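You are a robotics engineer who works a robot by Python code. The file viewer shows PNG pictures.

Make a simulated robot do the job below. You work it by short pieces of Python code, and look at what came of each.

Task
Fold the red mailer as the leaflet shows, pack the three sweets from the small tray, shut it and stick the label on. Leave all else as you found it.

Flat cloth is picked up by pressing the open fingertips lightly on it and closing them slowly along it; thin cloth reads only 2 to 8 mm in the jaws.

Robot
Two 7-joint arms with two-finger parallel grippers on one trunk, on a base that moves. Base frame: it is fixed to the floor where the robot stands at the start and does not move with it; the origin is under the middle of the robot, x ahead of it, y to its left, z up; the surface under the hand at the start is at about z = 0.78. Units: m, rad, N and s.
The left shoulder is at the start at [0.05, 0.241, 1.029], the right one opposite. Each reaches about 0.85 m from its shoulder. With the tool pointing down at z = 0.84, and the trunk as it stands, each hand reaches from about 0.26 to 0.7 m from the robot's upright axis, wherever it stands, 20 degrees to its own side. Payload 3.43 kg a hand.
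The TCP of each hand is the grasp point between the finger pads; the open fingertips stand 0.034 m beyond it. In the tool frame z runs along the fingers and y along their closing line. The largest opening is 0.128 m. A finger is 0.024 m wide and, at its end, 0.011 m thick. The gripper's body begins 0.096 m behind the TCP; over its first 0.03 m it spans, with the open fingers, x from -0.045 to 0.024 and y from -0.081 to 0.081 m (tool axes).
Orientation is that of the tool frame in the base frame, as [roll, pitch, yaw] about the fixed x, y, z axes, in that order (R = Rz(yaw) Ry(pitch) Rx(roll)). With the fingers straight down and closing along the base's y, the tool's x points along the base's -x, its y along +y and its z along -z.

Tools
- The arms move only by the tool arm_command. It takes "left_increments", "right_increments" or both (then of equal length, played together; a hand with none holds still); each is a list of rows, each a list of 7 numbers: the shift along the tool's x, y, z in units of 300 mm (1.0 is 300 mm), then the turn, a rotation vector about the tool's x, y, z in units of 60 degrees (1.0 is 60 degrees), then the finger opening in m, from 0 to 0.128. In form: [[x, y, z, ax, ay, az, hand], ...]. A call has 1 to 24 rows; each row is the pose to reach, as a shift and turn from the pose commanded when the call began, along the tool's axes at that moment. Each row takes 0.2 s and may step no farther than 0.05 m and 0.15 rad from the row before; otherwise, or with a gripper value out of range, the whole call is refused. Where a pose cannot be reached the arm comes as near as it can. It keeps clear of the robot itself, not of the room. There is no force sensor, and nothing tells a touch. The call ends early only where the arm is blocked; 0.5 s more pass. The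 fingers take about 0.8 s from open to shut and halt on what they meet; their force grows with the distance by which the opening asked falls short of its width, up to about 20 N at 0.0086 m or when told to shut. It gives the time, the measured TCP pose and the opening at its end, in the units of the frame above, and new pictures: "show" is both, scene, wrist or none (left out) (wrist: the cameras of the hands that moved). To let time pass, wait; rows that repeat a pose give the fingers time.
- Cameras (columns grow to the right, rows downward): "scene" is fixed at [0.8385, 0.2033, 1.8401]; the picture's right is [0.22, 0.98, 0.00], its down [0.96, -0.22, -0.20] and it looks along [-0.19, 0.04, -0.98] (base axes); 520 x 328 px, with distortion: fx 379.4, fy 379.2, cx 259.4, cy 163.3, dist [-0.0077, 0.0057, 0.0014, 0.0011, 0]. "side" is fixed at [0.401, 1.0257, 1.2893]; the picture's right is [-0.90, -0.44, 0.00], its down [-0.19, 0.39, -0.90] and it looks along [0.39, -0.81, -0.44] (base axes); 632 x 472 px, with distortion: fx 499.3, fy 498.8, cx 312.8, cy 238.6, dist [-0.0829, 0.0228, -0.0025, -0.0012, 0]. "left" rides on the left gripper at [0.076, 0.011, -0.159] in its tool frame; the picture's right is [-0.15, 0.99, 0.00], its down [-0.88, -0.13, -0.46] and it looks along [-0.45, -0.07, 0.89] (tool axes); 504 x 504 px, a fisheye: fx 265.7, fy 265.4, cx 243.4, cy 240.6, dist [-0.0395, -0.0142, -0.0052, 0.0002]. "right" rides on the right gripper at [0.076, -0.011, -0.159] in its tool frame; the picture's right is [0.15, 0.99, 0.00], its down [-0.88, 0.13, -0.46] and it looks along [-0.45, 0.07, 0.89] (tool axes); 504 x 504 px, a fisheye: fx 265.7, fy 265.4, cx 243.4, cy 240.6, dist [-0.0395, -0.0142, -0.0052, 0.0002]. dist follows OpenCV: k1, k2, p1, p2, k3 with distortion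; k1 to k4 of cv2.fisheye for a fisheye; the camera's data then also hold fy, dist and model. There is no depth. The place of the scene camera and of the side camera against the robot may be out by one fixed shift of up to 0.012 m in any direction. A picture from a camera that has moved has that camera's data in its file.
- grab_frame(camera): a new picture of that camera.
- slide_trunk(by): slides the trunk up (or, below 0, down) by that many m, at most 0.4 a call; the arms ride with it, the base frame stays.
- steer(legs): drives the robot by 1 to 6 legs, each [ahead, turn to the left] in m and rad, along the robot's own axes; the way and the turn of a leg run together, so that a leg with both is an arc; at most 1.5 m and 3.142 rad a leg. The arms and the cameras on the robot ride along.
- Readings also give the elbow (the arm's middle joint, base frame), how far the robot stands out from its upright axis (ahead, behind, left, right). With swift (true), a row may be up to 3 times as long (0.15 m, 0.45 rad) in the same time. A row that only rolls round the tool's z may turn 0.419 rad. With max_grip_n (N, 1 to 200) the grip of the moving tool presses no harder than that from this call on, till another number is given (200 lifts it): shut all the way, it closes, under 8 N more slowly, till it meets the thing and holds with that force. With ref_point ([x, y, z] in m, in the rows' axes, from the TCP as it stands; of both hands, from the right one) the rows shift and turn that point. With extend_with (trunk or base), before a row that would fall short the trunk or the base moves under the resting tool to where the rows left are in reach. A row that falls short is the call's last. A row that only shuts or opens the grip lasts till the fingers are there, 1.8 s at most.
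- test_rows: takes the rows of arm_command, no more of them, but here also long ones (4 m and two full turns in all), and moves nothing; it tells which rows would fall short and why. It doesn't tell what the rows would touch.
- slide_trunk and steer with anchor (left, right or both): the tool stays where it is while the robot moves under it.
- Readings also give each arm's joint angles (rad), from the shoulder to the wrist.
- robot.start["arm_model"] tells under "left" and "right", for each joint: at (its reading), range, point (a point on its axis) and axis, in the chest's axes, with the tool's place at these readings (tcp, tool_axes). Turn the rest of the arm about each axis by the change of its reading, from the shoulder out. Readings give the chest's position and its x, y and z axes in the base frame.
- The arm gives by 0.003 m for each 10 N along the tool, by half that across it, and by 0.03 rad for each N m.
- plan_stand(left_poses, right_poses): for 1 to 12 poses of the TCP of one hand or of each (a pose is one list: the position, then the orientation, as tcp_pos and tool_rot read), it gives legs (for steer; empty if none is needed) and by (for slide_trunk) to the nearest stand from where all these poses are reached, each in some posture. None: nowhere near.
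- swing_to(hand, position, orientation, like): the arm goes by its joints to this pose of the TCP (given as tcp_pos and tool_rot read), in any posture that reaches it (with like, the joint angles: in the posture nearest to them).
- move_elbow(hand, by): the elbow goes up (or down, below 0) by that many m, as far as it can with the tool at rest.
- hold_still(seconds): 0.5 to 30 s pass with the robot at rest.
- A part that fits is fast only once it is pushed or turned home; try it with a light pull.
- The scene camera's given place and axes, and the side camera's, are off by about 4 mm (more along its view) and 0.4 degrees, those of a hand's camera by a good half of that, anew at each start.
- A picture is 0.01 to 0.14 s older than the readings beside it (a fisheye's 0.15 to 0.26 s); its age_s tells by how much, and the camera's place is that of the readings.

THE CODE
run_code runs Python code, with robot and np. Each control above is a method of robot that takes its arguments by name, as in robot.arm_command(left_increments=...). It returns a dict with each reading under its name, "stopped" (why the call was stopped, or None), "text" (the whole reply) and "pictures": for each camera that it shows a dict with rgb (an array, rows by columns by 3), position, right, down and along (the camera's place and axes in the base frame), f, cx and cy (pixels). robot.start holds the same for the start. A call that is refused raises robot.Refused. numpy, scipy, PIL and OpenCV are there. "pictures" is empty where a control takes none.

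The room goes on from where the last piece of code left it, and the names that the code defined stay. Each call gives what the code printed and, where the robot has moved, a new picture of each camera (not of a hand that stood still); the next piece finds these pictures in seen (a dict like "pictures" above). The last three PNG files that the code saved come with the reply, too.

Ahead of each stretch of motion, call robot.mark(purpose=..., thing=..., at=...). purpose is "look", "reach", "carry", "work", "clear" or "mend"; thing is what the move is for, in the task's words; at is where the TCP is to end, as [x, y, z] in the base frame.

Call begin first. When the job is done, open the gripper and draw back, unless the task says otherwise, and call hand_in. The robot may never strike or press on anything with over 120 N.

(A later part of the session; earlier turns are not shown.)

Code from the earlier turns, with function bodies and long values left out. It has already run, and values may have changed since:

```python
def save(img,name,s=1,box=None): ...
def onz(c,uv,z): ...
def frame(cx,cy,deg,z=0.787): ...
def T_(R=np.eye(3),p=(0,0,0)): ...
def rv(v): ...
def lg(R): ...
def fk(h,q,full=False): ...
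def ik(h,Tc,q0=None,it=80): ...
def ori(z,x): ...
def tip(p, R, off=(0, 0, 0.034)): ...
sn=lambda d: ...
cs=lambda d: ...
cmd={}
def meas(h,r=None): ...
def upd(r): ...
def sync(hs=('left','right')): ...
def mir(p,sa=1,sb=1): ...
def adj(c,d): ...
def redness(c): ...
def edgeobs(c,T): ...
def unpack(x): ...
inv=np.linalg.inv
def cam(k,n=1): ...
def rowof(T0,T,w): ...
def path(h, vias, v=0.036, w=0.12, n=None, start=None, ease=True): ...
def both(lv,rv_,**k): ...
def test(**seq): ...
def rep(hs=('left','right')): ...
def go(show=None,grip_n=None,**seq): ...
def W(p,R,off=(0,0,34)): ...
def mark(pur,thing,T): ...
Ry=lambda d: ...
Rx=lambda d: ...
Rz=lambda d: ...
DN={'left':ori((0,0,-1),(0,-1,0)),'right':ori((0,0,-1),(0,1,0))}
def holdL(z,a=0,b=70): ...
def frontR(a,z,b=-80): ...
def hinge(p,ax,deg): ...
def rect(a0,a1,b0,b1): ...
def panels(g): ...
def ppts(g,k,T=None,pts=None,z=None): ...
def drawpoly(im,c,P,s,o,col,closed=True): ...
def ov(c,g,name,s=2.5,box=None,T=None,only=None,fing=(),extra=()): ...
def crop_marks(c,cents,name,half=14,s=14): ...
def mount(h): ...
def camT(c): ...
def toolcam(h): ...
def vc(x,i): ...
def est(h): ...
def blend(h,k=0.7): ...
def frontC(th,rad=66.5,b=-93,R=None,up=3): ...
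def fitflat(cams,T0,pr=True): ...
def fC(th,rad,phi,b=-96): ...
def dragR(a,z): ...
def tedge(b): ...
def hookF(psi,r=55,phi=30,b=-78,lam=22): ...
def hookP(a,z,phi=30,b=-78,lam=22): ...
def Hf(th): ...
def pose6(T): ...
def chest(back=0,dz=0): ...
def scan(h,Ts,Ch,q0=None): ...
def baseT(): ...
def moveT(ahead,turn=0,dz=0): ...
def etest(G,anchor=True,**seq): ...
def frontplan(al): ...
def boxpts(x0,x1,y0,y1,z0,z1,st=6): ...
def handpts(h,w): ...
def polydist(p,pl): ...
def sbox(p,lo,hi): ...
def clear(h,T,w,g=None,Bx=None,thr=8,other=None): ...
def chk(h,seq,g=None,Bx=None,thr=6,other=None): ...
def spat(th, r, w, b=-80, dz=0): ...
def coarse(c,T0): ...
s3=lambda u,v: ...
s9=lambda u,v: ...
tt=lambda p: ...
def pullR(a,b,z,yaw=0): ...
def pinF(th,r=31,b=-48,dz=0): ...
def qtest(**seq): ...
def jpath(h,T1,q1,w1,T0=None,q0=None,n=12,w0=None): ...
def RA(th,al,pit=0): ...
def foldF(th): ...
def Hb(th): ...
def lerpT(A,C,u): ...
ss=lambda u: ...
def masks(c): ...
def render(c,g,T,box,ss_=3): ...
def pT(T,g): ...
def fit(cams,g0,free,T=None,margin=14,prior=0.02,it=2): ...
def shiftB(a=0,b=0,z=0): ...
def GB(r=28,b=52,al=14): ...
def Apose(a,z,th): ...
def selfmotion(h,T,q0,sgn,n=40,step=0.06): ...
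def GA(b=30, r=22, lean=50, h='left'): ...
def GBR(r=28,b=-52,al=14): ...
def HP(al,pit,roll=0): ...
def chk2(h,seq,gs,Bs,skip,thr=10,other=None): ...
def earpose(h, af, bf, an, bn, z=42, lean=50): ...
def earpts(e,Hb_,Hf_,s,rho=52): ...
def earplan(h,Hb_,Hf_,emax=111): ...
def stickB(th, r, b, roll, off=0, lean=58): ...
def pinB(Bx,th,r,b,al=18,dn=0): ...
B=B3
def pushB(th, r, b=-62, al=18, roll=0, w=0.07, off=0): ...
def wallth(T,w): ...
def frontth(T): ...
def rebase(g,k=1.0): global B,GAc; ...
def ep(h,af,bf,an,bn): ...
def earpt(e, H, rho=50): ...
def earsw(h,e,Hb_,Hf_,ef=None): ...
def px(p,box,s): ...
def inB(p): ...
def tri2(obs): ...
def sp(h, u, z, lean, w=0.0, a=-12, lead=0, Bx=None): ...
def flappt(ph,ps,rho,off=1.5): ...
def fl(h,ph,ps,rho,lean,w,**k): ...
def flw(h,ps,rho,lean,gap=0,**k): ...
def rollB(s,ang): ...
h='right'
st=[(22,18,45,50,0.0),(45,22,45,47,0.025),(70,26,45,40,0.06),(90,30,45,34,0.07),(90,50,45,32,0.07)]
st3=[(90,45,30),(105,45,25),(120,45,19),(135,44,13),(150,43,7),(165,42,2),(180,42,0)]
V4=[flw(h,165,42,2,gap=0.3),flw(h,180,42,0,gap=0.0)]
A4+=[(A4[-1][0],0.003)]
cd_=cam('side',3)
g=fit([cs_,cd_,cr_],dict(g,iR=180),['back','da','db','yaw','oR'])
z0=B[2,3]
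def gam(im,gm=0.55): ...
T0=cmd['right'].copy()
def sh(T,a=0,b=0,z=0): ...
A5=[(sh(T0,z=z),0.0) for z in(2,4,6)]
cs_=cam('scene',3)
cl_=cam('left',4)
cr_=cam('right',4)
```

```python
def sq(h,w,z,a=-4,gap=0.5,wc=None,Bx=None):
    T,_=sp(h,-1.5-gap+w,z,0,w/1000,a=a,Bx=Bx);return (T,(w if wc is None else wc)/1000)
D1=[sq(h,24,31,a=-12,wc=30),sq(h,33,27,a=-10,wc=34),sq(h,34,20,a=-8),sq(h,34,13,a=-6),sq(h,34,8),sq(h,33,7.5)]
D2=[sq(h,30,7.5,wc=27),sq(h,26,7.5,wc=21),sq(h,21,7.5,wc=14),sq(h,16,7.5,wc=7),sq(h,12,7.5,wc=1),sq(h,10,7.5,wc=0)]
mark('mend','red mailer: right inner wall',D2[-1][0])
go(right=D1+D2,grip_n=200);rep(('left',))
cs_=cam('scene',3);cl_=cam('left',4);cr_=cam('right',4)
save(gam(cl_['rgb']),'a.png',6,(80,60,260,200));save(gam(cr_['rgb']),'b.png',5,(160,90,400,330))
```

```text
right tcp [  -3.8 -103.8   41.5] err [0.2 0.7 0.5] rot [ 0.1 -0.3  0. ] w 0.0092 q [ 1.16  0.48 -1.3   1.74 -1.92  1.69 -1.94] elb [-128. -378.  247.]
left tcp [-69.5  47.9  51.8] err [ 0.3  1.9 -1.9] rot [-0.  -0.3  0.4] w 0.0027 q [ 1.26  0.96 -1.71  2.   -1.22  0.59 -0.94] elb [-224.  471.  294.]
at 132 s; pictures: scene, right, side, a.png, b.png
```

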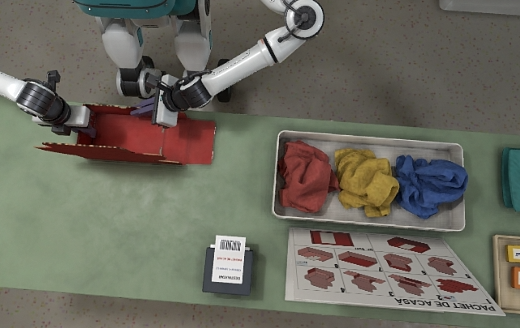

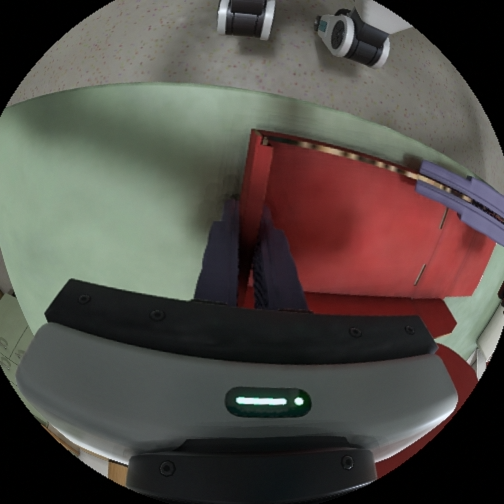

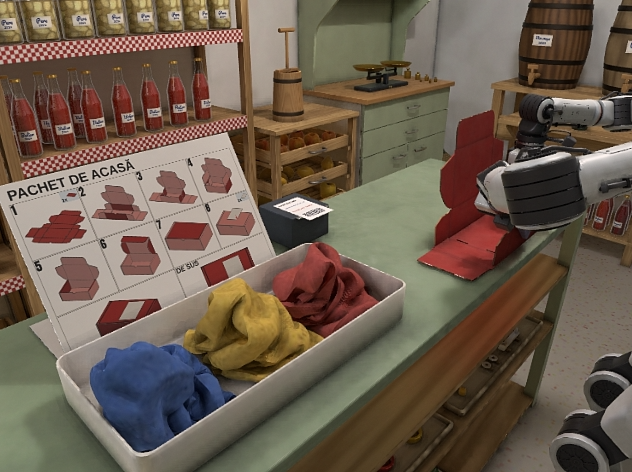

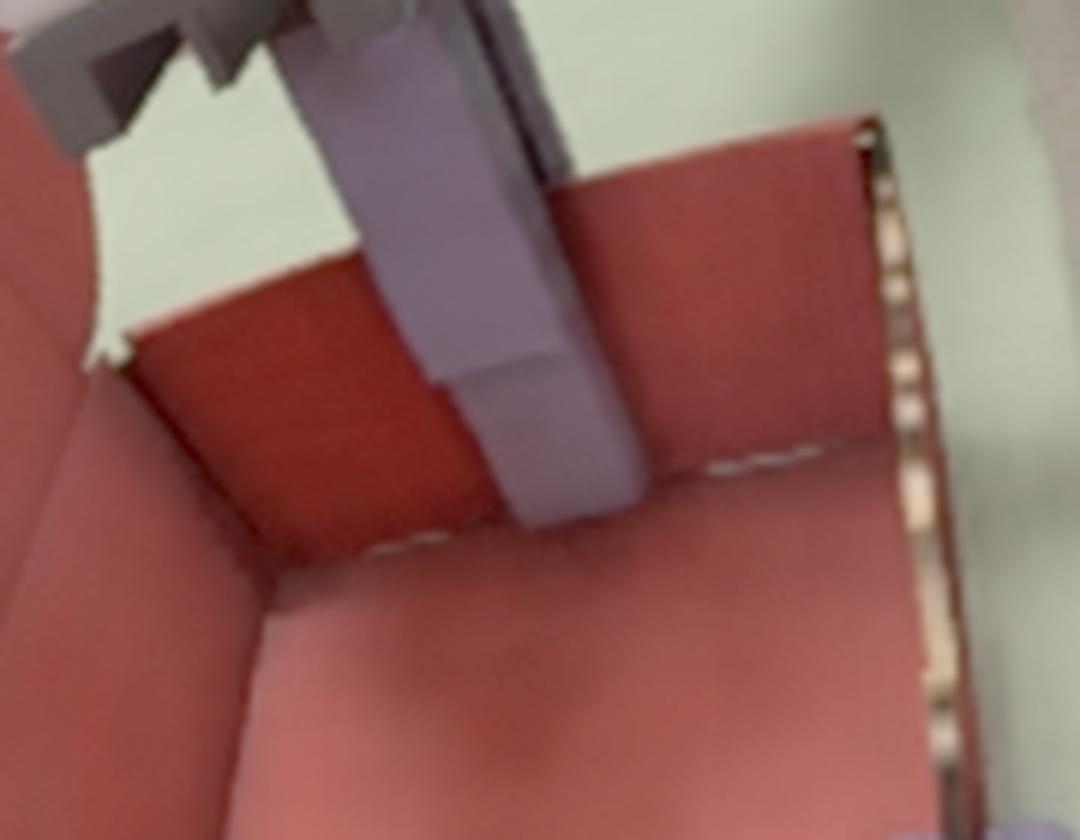

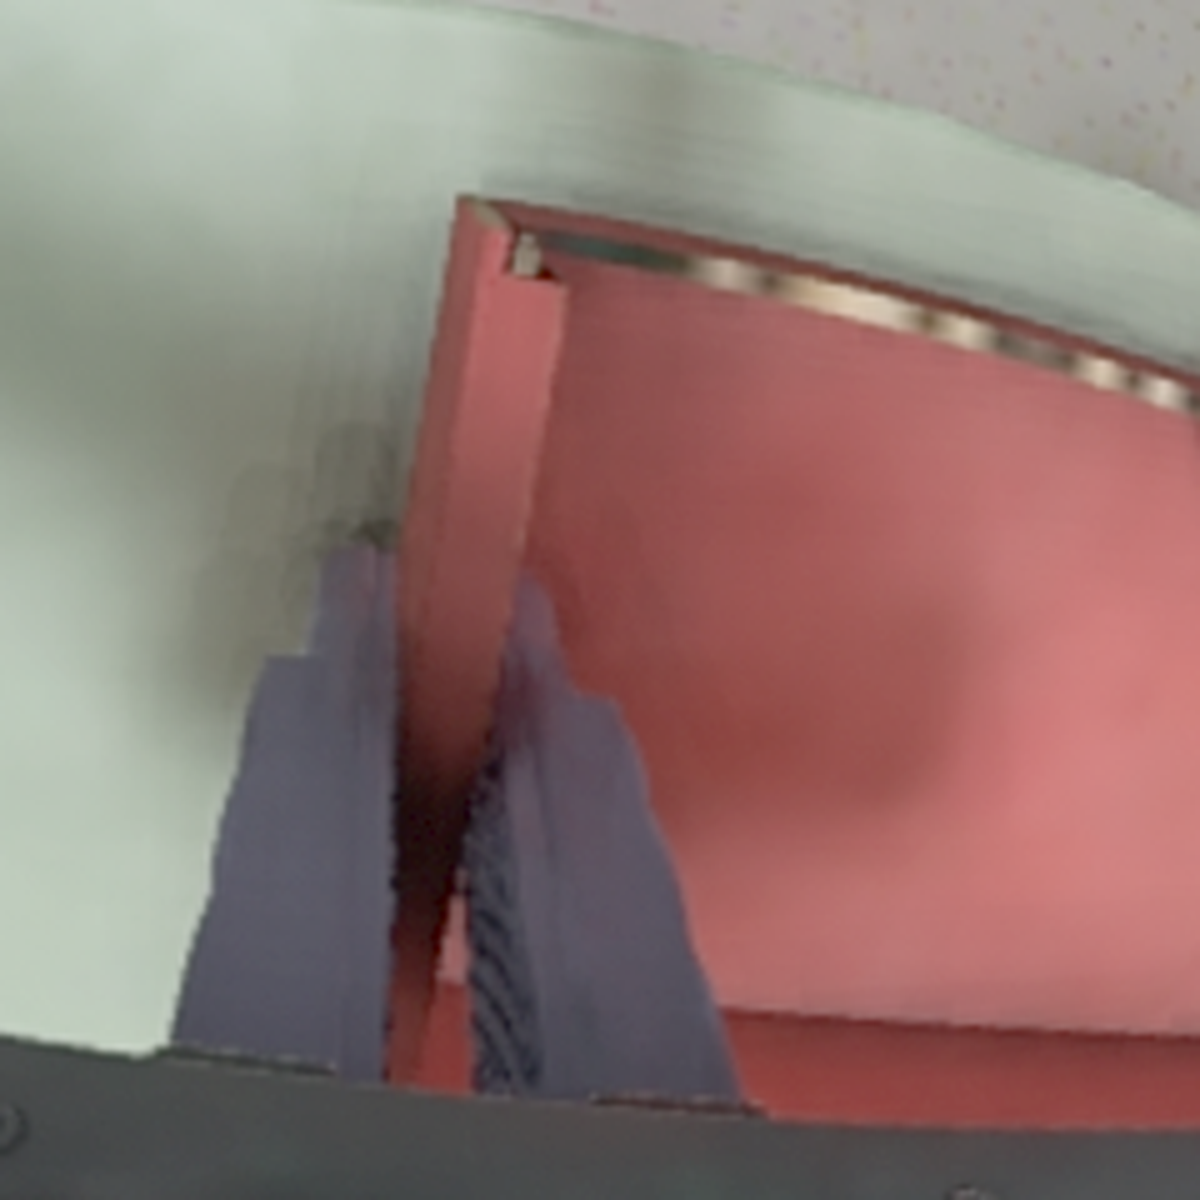

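```python
D3=[sq(h,10,7,wc=7),sq(h,10,6,wc=7),sq(h,10,4.5,wc=7),sq(h,10,3.0,wc=7)]
mark('work','red mailer: right inner wall',D3[-1][0])
go(right=D3)
cs_=cam('scene',3);cl_=cam('left',6);cr_=cam('right',6)
save(gam(cl_['rgb']),'a.png',6,(80,60,260,200));save(gam(cr_['rgb']),'b.png',5,(160,90,400,330))
```

```text
right tcp [  -4.3 -104.9   38.8] err [-0.3 -0.4  2.3] rot [ 0.2 -0.3 -0. ] w 0.0096 q [ 1.16  0.48 -1.3   1.74 -1.93  1.69 -1.94] elb [-130. -375.  244.]
at 134 s; pictures: scene, right, side, a.png, b.png
```

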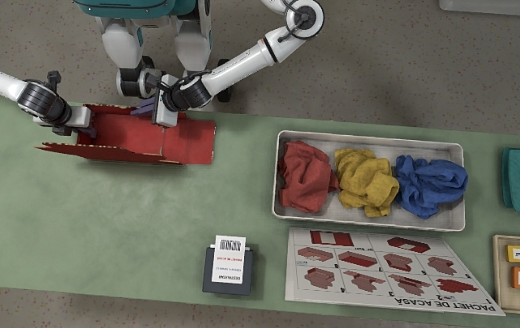

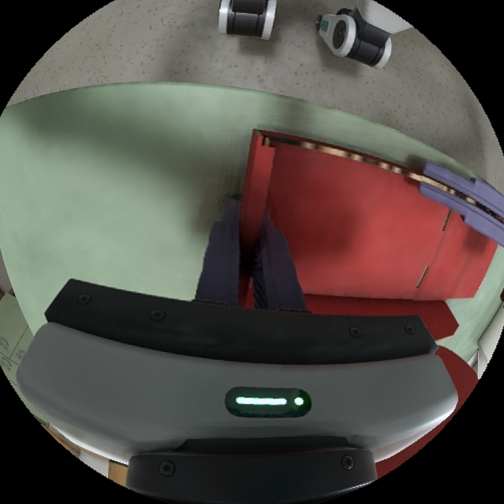

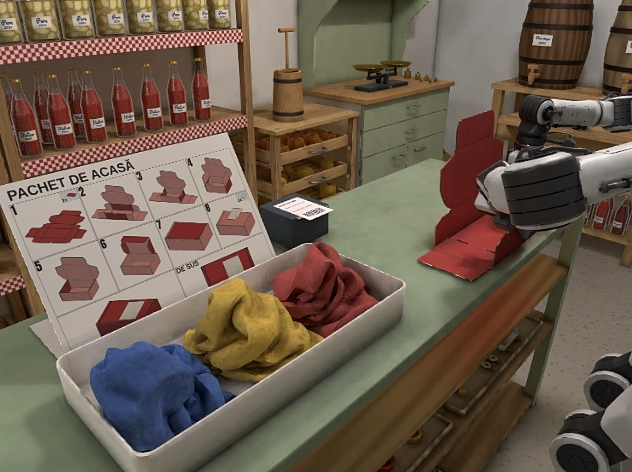

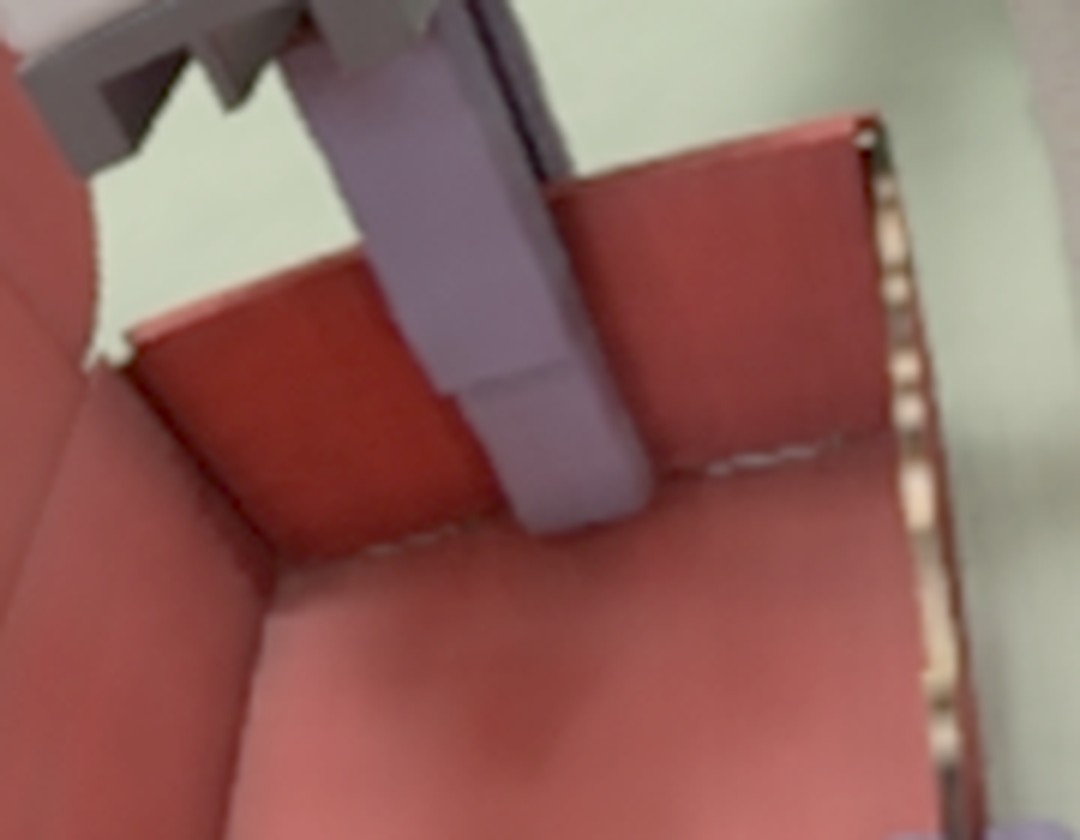

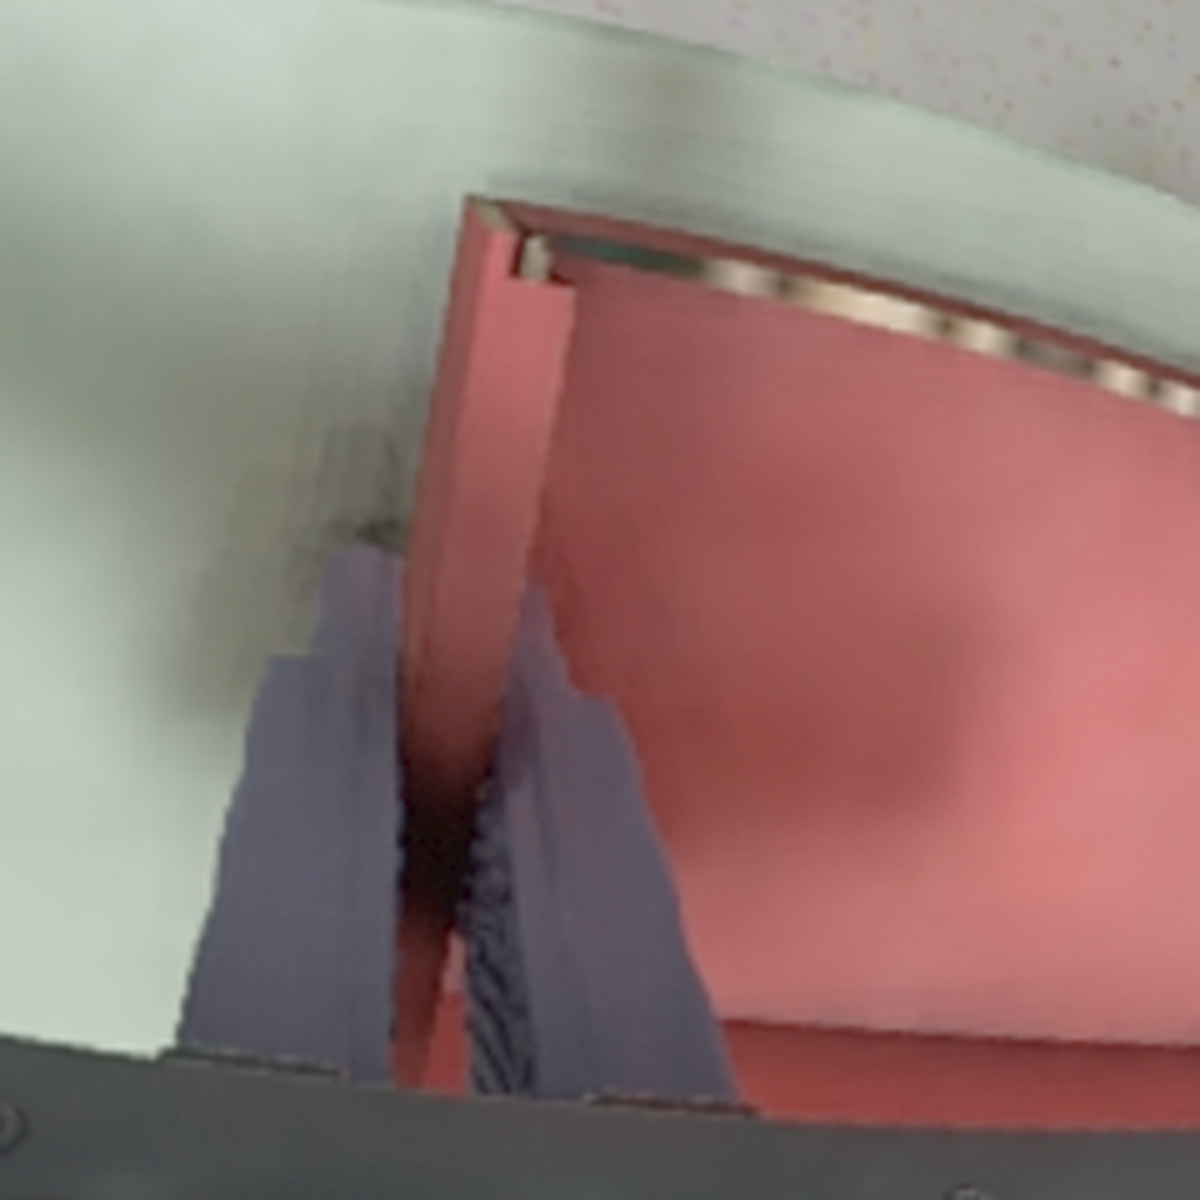

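```python
Tq=sq(h,10,5.5)[0]
D4=[(Tq,0.011),(Tq,0.014),(sq(h,10,8)[0],0.018),(sq(h,10,10)[0],0.020)]
mark('work','red mailer: right inner wall',D4[-1][0])
go(right=D4)
cs_=cam('scene',3);cl_=cam('left',6);cr_=cam('right',6)
save(gam(cl_['rgb']),'a.png',6,(80,60,260,200));save(gam(cr_['rgb']),'b.png',5,(160,90,400,330))
```

```text
right tcp [  -3.8 -104.2   41.9] err [ 0.2  0.3 -1.6] rot [ 0.2 -0.3  0. ] w 0.0197 q [ 1.16  0.49 -1.3   1.75 -1.92  1.69 -1.93] elb [-127. -377.  245.]
at 136 s; pictures: scene, right, side, a.png, b.png
```

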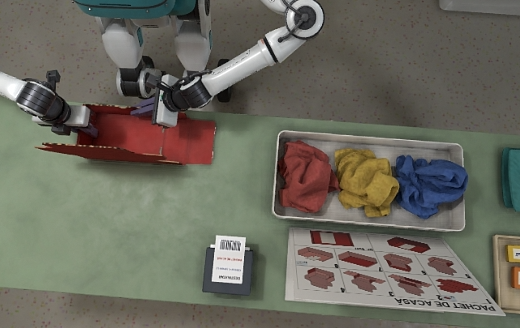

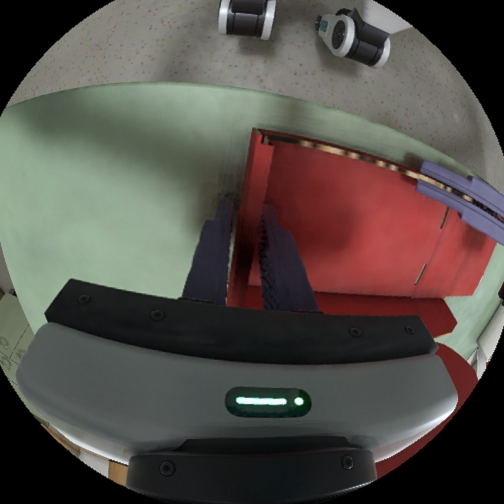

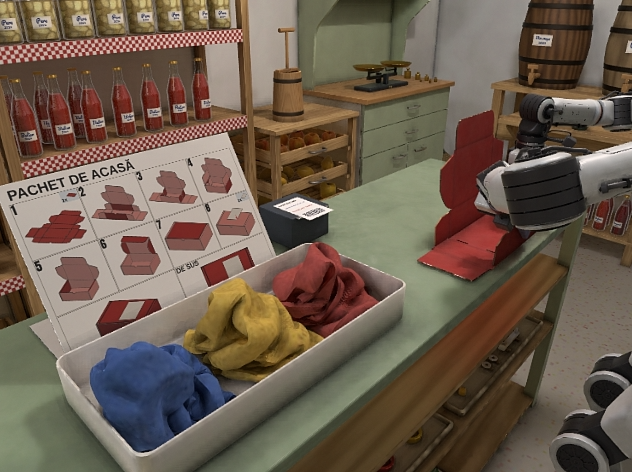

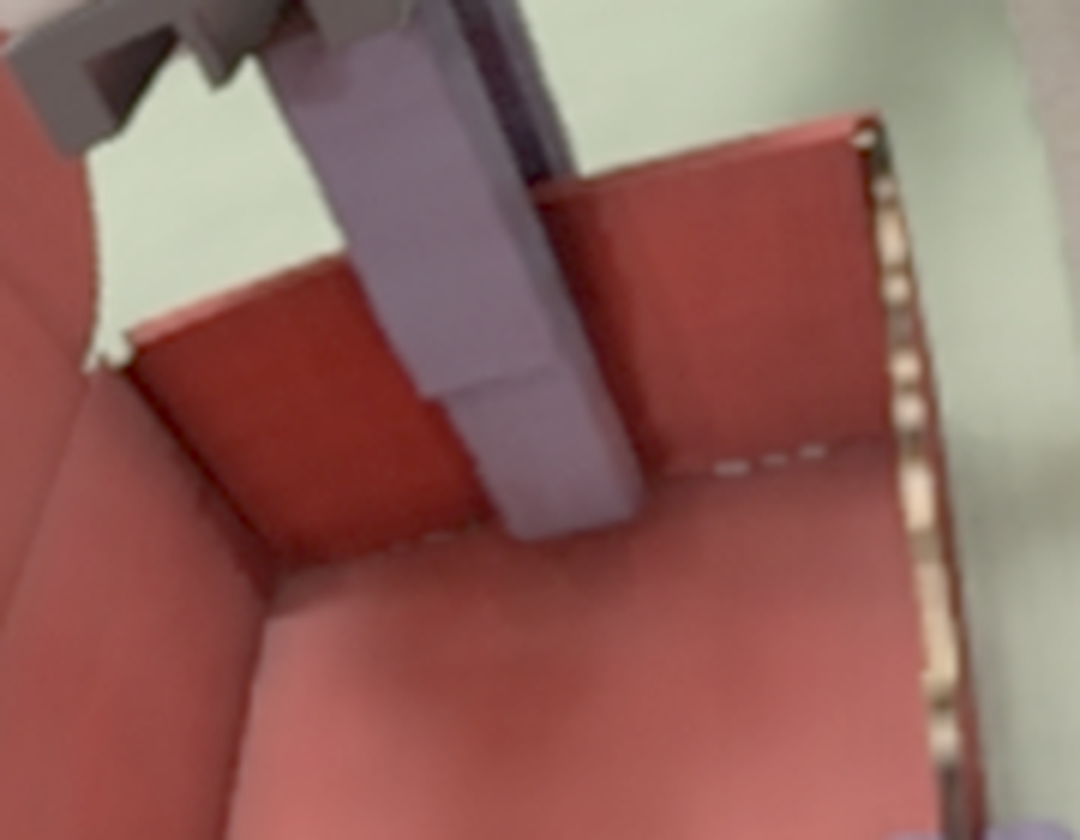

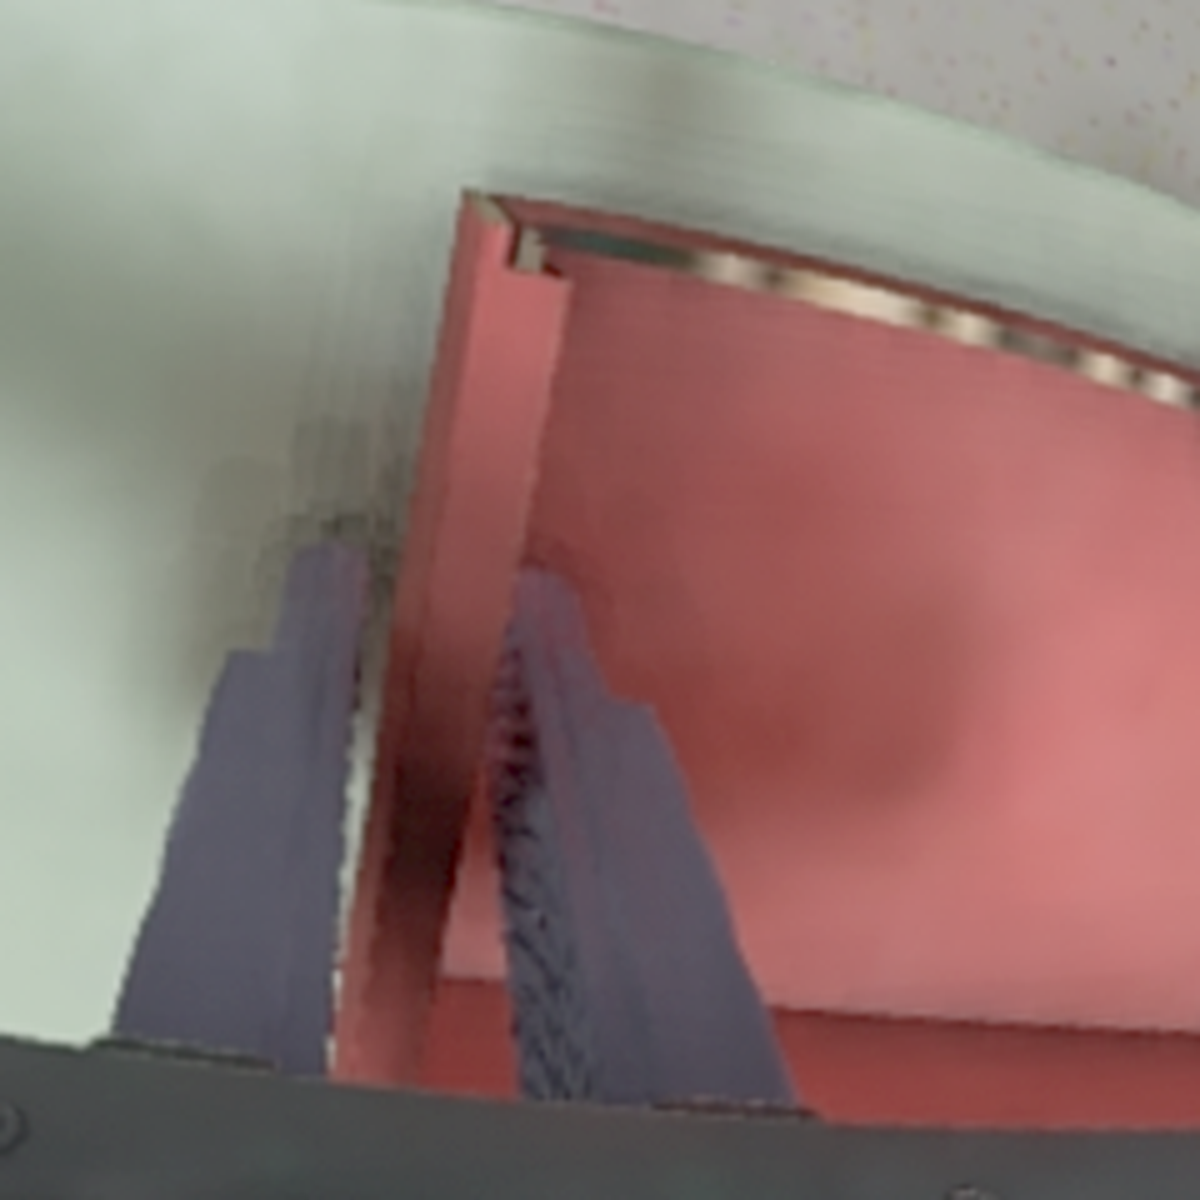

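```python
cs_=cam('scene',4);cd_=cam('side',4)
g=fit([cs_,cd_,cr_],dict(g,oR=90,iR=180,da=0,db=0,yaw=0),['back','lid','da','db','yaw'])
rebase(g,0.5);print(tt(B[:3,3]))
B0=B.copy();B1=shiftB(12,-80)
GR=inv(B)@sq('right',10,11)[0]   # right hand's hold in the box frame
GR[1,3]=(inv(B)@cmd['right'])[1,3];print(np.round(GR[:3,3]*1000,1))
B=B1
h='left'
v=[ep(h,30,176,-86,140),ep(h,45,177,-79,147),ep(h,62,177,-62,147),ep(h,78,176,-46,146),ep(h,81,153,-45,146)]
sw=[ep(h,62,151,-44,145),ep(h,42,146,-41,143)]+[earsw(h,e,70.4,-70.2) for e in(50,65,80,90,105,120,134)]
B=B0
rel=lambda X,Bx:[(inv(Bx)@T,w) for T,w in X]
cur=(inv(B0)@cmd['left'],0.0)
o1=(cur[0].copy(),0.02);o1[0][:3,3]+=[0,0.004,0.002]
o2=(tip((-62,85,34),Rx(-52)@DN['left'],(0,0,0.0335)),0.05)
o3=(tip((-42,135,27),Rz(10)@Rx(-54)@DN['left'],(0,0,0.0335)),0.09)
LP=path('left',[o1,o2,o3]+rel(v[:1],B1),start=cur,n=13)
us=[0,0,0]+[ss((i+1)/10) for i in range(10)]
Bs=[lerpT(B0,B1,u) for u in us]
LP=[(o1[0],0.02)]*2+LP[2:]
Ls=[(Bx@T,w) for Bx,(T,w) in zip(Bs,LP)];Rs=[(Bx@GR,0.0) for Bx in Bs]
g['front']=87
chk2('left',Ls,g,Bs,(),thr=7,other=Rs)
print([np.round((inv(B0)@T)[:3,3]*1000).tolist() for T,w in Ls])
R1=path(h,v[1:],n=7,start=Ls[-1]);R2=path(h,sw,n=14,start=R1[-1])
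chk2(h,R1+R2,g,B1,('feL','beL','oL','iL','table','floor'),thr=10,other=Rs[-1])
test(left=Ls,right=Rs);test(left=Ls[::3]+R1[::2]+R2[1::2],right=Rs[::3])
B=B1
A1=[sp(h,-165,56,50,lead=11),sp(h,-161,23,50,lead=11)];V2=[sp(h,-136,23,50,lead=11),sp(h,-118,28,50,lead=11)]+[fl(h,*x) for x in st]+[flw(h,72,45,32,gap=3)]+[flw(h,*x,gap=0.5) for x in st3[:4]]+[sq(h,34,8),sq(h,10,7)]
for T,w in A1+V2[:4]: print(clear(h,T,max(w,.003),None,thr=40))
test(left=[Ls[-1],R2[-1],R2[6]]+A1+V2,right=[Rs[-1]])
B=B0
```

```text
{'back': 85.8, 'lid': -0.9, 'da': -2.9, 'db': -0.8, 'yaw': -0.1}
[98. 59.  0.]
[  -4.  -104.1   44.5]
left 0 f+/front:4.8
left 1 f+/front:4.8
[[-68.0, 50.0, 56.0], [-68.0, 50.0, 56.0], [-68.0, 57.0, 56.0], [-67.0, 68.0, 55.0], [-64.0, 80.0, 55.0], [-60.0, 90.0, 55.0], [-55.0, 96.0, 54.0], [-48.0, 100.0, 51.0], [-41.0, 102.0, 48.0], [-36.0, 103.0, 46.0], [-32.0, 104.0, 44.0], [-29.0, 106.0, 43.0], [-26.0, 111.0, 42.0]]
TEST 13 every row is in reach
TEST 16 every row is in reach
[('f+', 'table', np.float64(37.3))]
[('f+', 'table', np.float64(4.3)), ('f-', 'table', np.float64(15.8)), ('body', 'table', np.float64(35.0)), ('body', 'tray', np.float64(36.2))]
[('f+', 'table', np.float64(4.3)), ('f-', 'table', np.float64(15.8)), ('body', 'table', np.float64(35.0))]
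[('f+', 'table', np.float64(9.3)), ('f-', 'table', np.float64(20.8))]
[('f+', 'table', np.float64(39.9))]
[]
TEST 19 every row is in reach
at 136 s; pictures: scene, side
```

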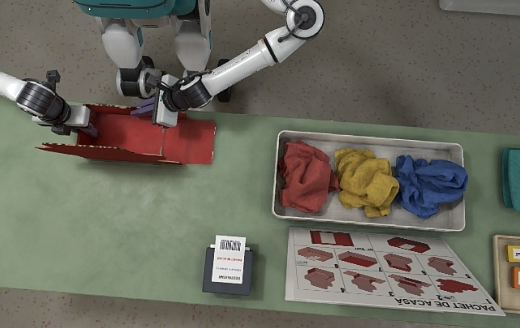

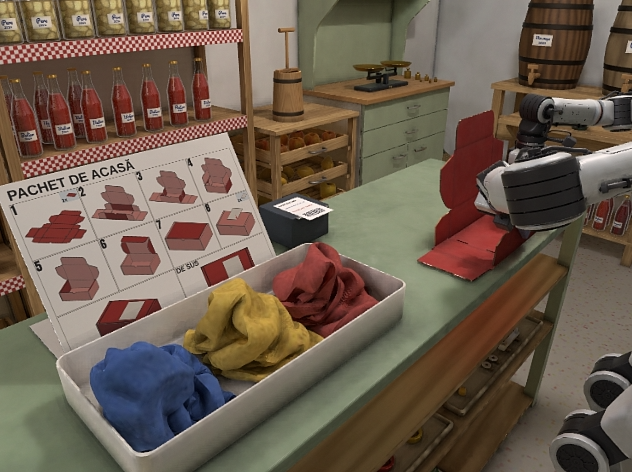

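```python
Tb=cmd['right'].copy()
D5=[(sh(Tb,z=4),0.012),(sh(Tb,z=4),0.004),(sh(Tb,z=0),0.004),(sh(Tb,z=-4),0.004)]
mark('work','red mailer: right inner wall',D5[-1][0])
go(right=D5)
cl_=cam('left',6);cr_=cam('right',6)
save(gam(cl_['rgb']),'a.png',6,(80,60,260,200))
```

```text
right tcp [  -1.6 -104.6   45.9] err [ 0.9 -0.4  6.4] rot [ 0.3 -0.6  0.1] w 0.009 q [ 1.17  0.49 -1.3   1.75 -1.92  1.7  -1.93] elb [-124. -377.  248.]
at 137 s; pictures: scene, right, side, a.png
```

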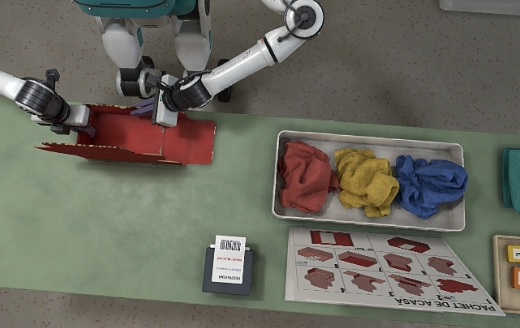

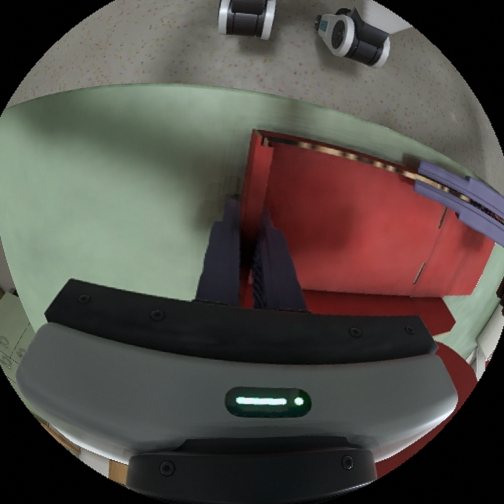

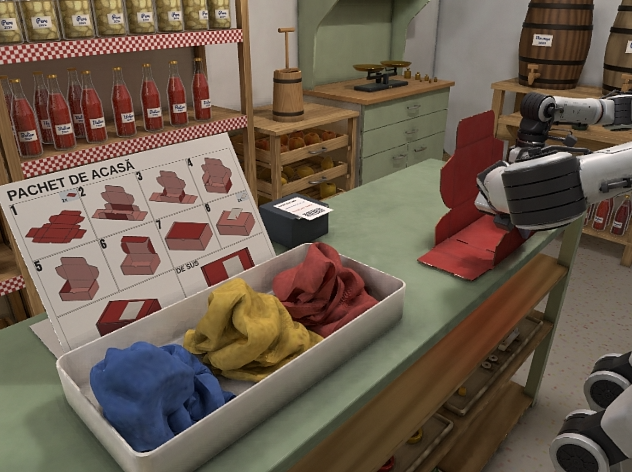

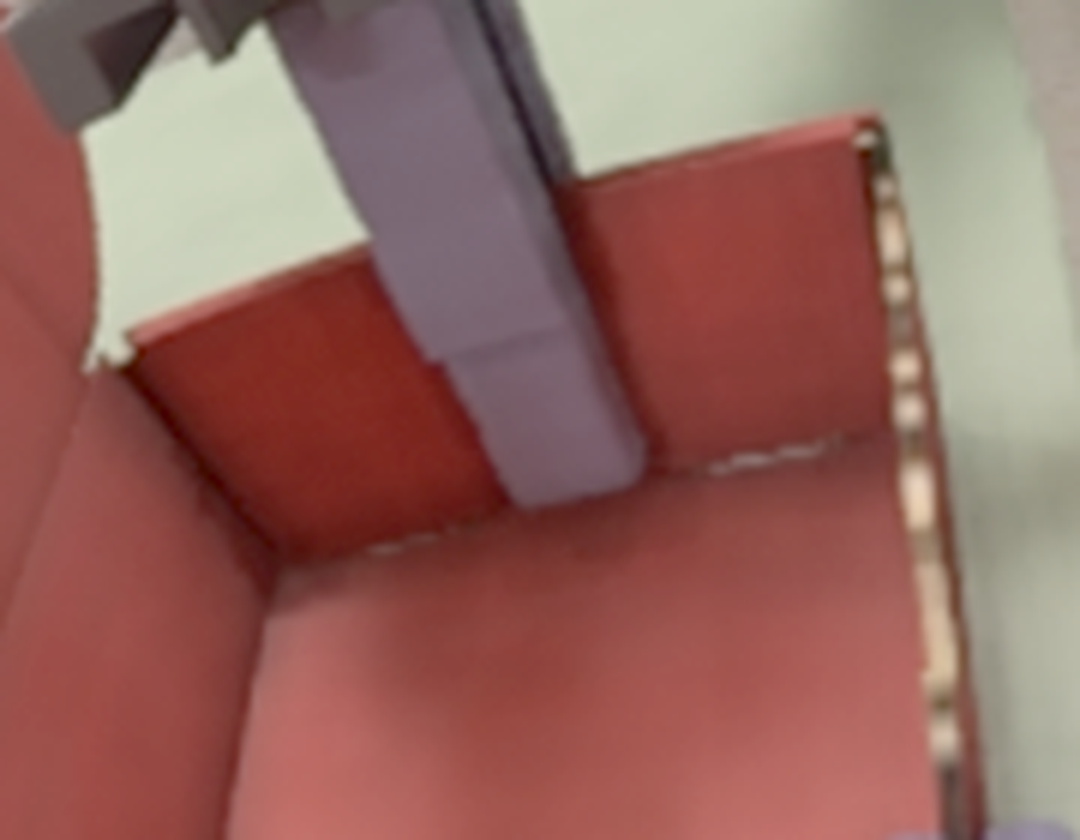

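```python
GR=inv(B0)@sh(Tb,z=3.5)
ws=[w for T,w in Ls];Ls=[(T,ws[min(i+3,12)] if i>0 else 0.02) for i,(T,w) in enumerate(Ls)]
Rs=[(Bx@GR,0.0) for Bx in Bs]
print(np.round([w for T,w in Ls],3))
chk2('left',Ls,g,Bs,(),thr=5,other=Rs)
mark('reach','red mailer: left ears',Ls[-1][0])
go(left=Ls,right=Rs)
B=B1
cs_=cam('scene',3);cd_=cam('side',3);cl_=cam('left',3);cr_=cam('right',3)
g=fit([cs_,cd_,cl_],dict(g,da=0,db=0,yaw=0),['front','back','da','db','yaw'])
ov(cs_,g,'a.png',5,(0,70,230,190),T=pT(B,g));ov(cl_,g,'b.png',2,T=pT(B,g),fing=['left']);ov(cr_,g,'c.png',2,T=pT(B,g))
```

```text
[0.02  0.04  0.048 0.058 0.071 0.083 0.094 0.104 0.113 0.121 0.121 0.121
 0.121]
left 0 f+/front:4.8
left tcp [-26.9 111.2  41.4] err [-0.8  0.6 -0.6] rot [-0.3 -0.   0.3] w 0.121 q [ 1.15  1.13 -1.67  1.97 -1.14  0.42 -0.97] elb [-273.  502.  291.]
right tcp [   8.9 -183.2   47.5] err [-0.7  0.9  0.5] rot [ 0.1 -0.2  0. ] w 0.0089 q [ 1.16  0.7  -1.26  1.79 -1.87  1.66 -2.09] elb [-159. -436.  258.]
{'front': 92.0, 'back': 85.6, 'da': -1.2, 'db': -0.7, 'yaw': -0.1}
at 141 s; pictures: scene, right, left, side, a.png, b.png, c.png
```

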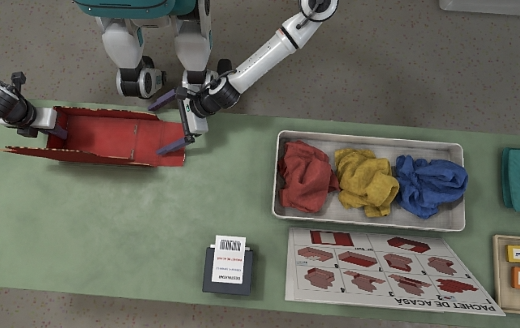

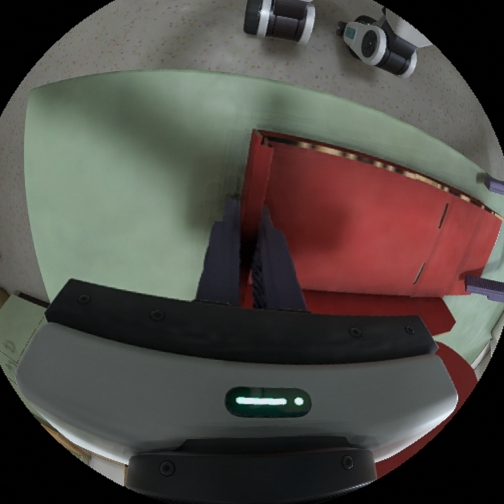

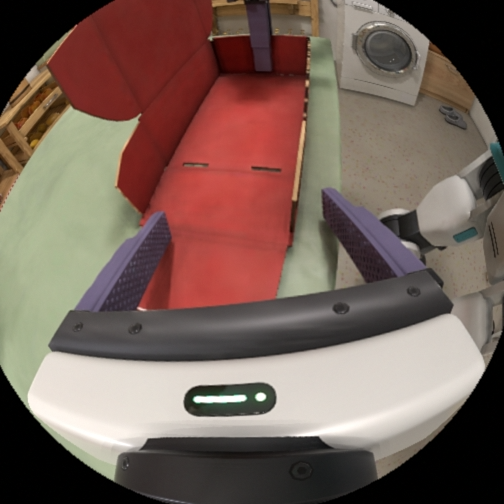

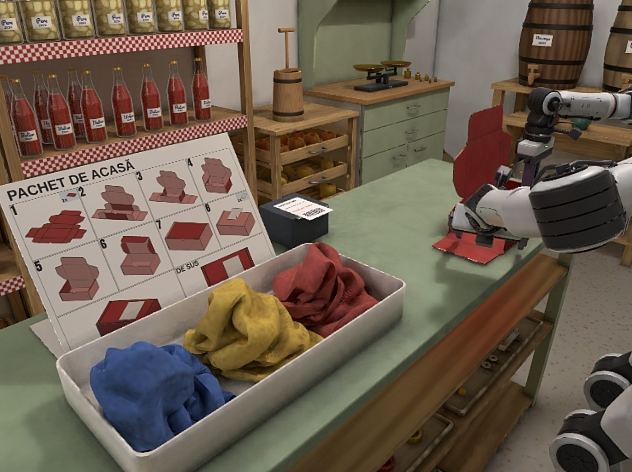

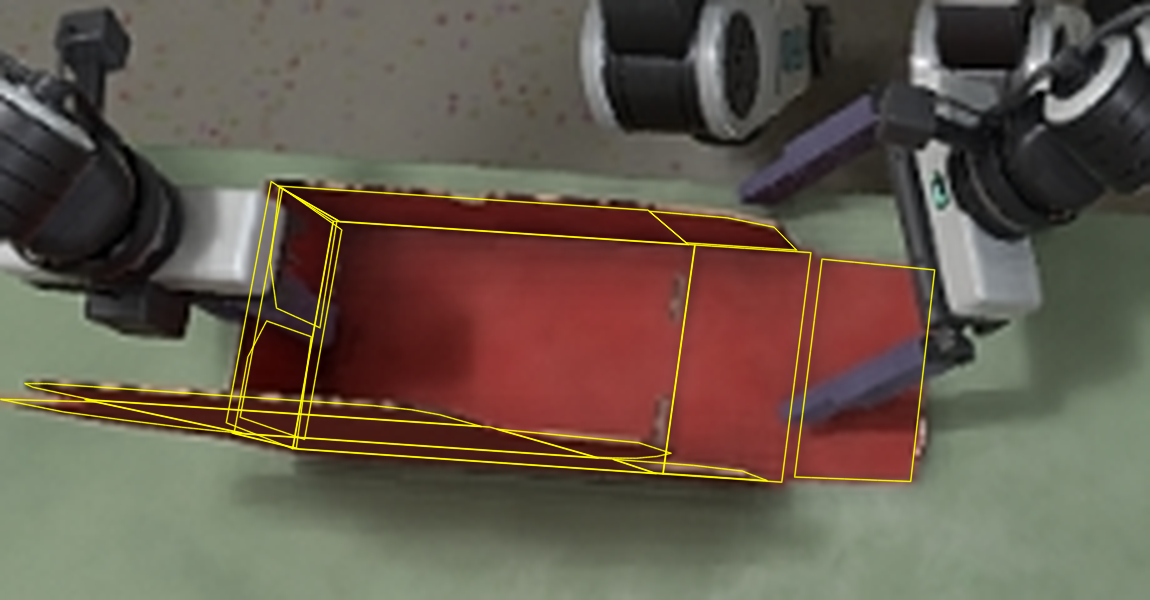

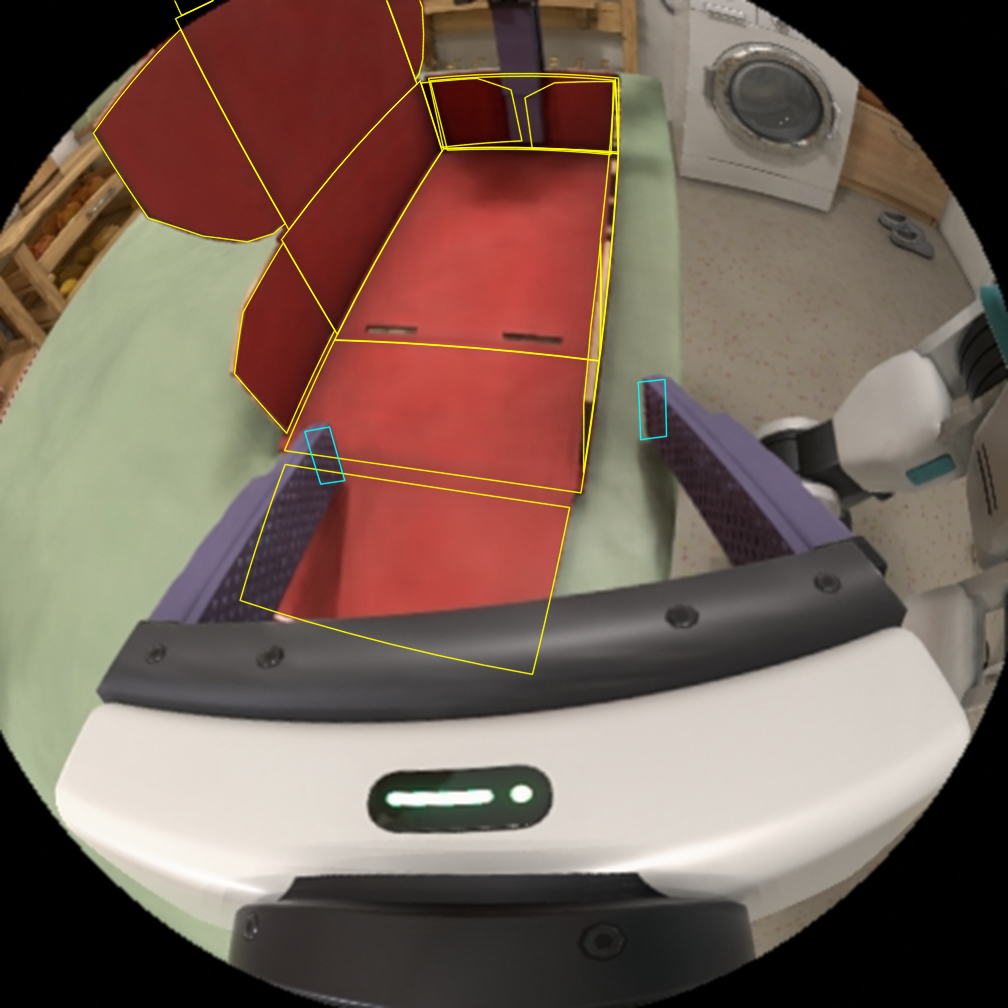

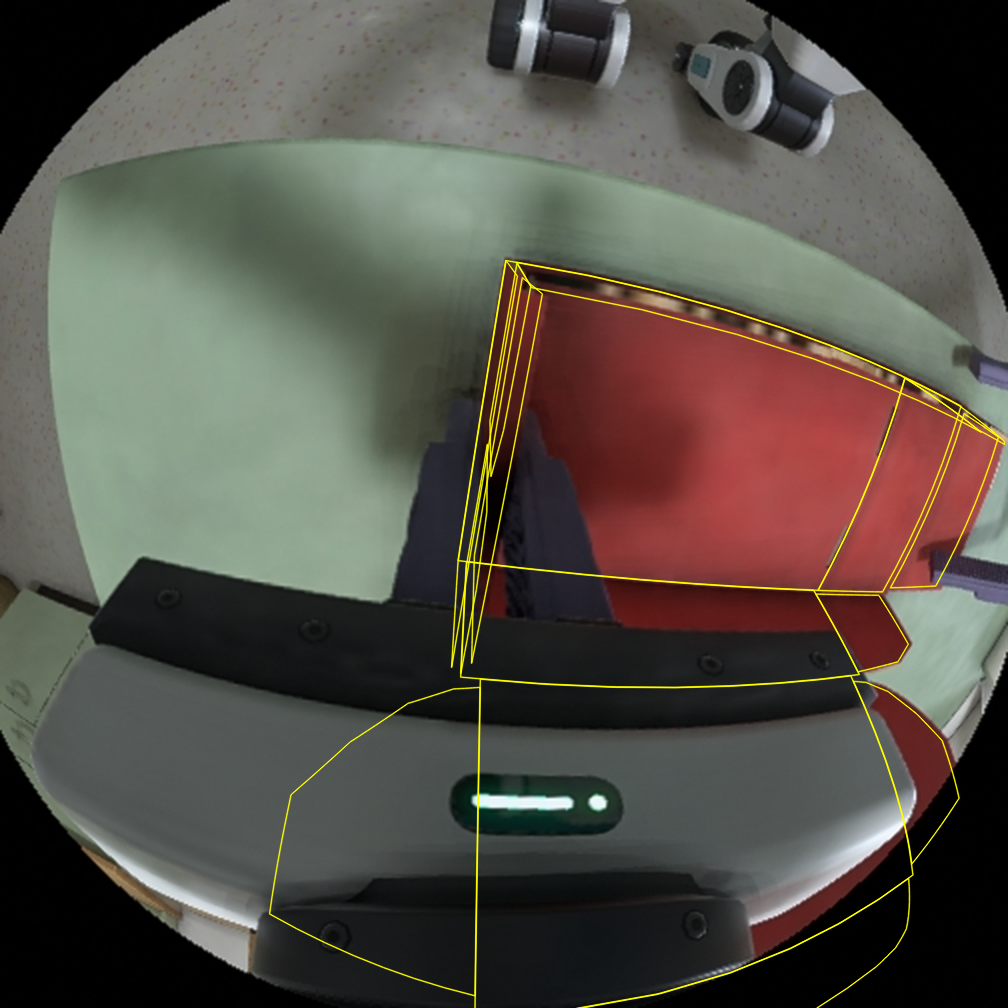

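```python
g.update(front=89.5,da=-1.0,db=-0.5,yaw=0);rebase(g);GR=inv(B)@cmd['right']
h='left'
v=[ep(h,45,177,-78,147),ep(h,62,177,-62,147),ep(h,78,176,-46,146),ep(h,81,153,-45,146)]
sw=[ep(h,62,151,-44,145),ep(h,42,146,-41,143)]+[earsw(h,e,70.8,-69) for e in(50,65,80,90,105,120,135)]
R1=path(h,v,n=8);R2=path(h,sw,n=14,start=R1[-1]);R2+=[R2[-1]]
R3=path(h,[ep(h,20.8,90,-19,90),ep(h,20.8,124,-19,124)],n=6,start=R2[-1])
r=test(left=R1+R2+R3);assert 'every' in r['text']
mark('work','red mailer: left ears',R3[-1][0])
go(left=R1+R2+R3)
cs_=cam('scene',3);cd_=cam('side',3);cl_=cam('left',3);cr_=cam('right',3)
g=fit([cs_,cd_,cl_],dict(g,feL=89,beL=89),['back','da','db','yaw'])
ov(cs_,g,'a.png',5,(0,70,230,190),T=pT(B,g),only=['feL','beL']);ov(cl_,g,'b.png',3,(50,50,450,350),T=pT(B,g),fing=['left'],only=['feL','beL']);ov(cr_,g,'c.png',5,(330,150,504,350),T=pT(B,g),only=['feL','beL'])
```

```text
TEST 29 every row is in reach
left tcp [  1.1 159.3  42.5] err [0.2 1.2 0.5] rot [-0.2  0.   0.1] w 0.0399 q [ 1.16  0.87 -1.55  1.61 -0.9   0.79 -1.34] elb [-222.  535.  270.]
{'back': 85.1, 'da': 0.8, 'db': -0.0, 'yaw': -0.0}
at 148 s; pictures: scene, left, side, a.png, b.png, c.png
```

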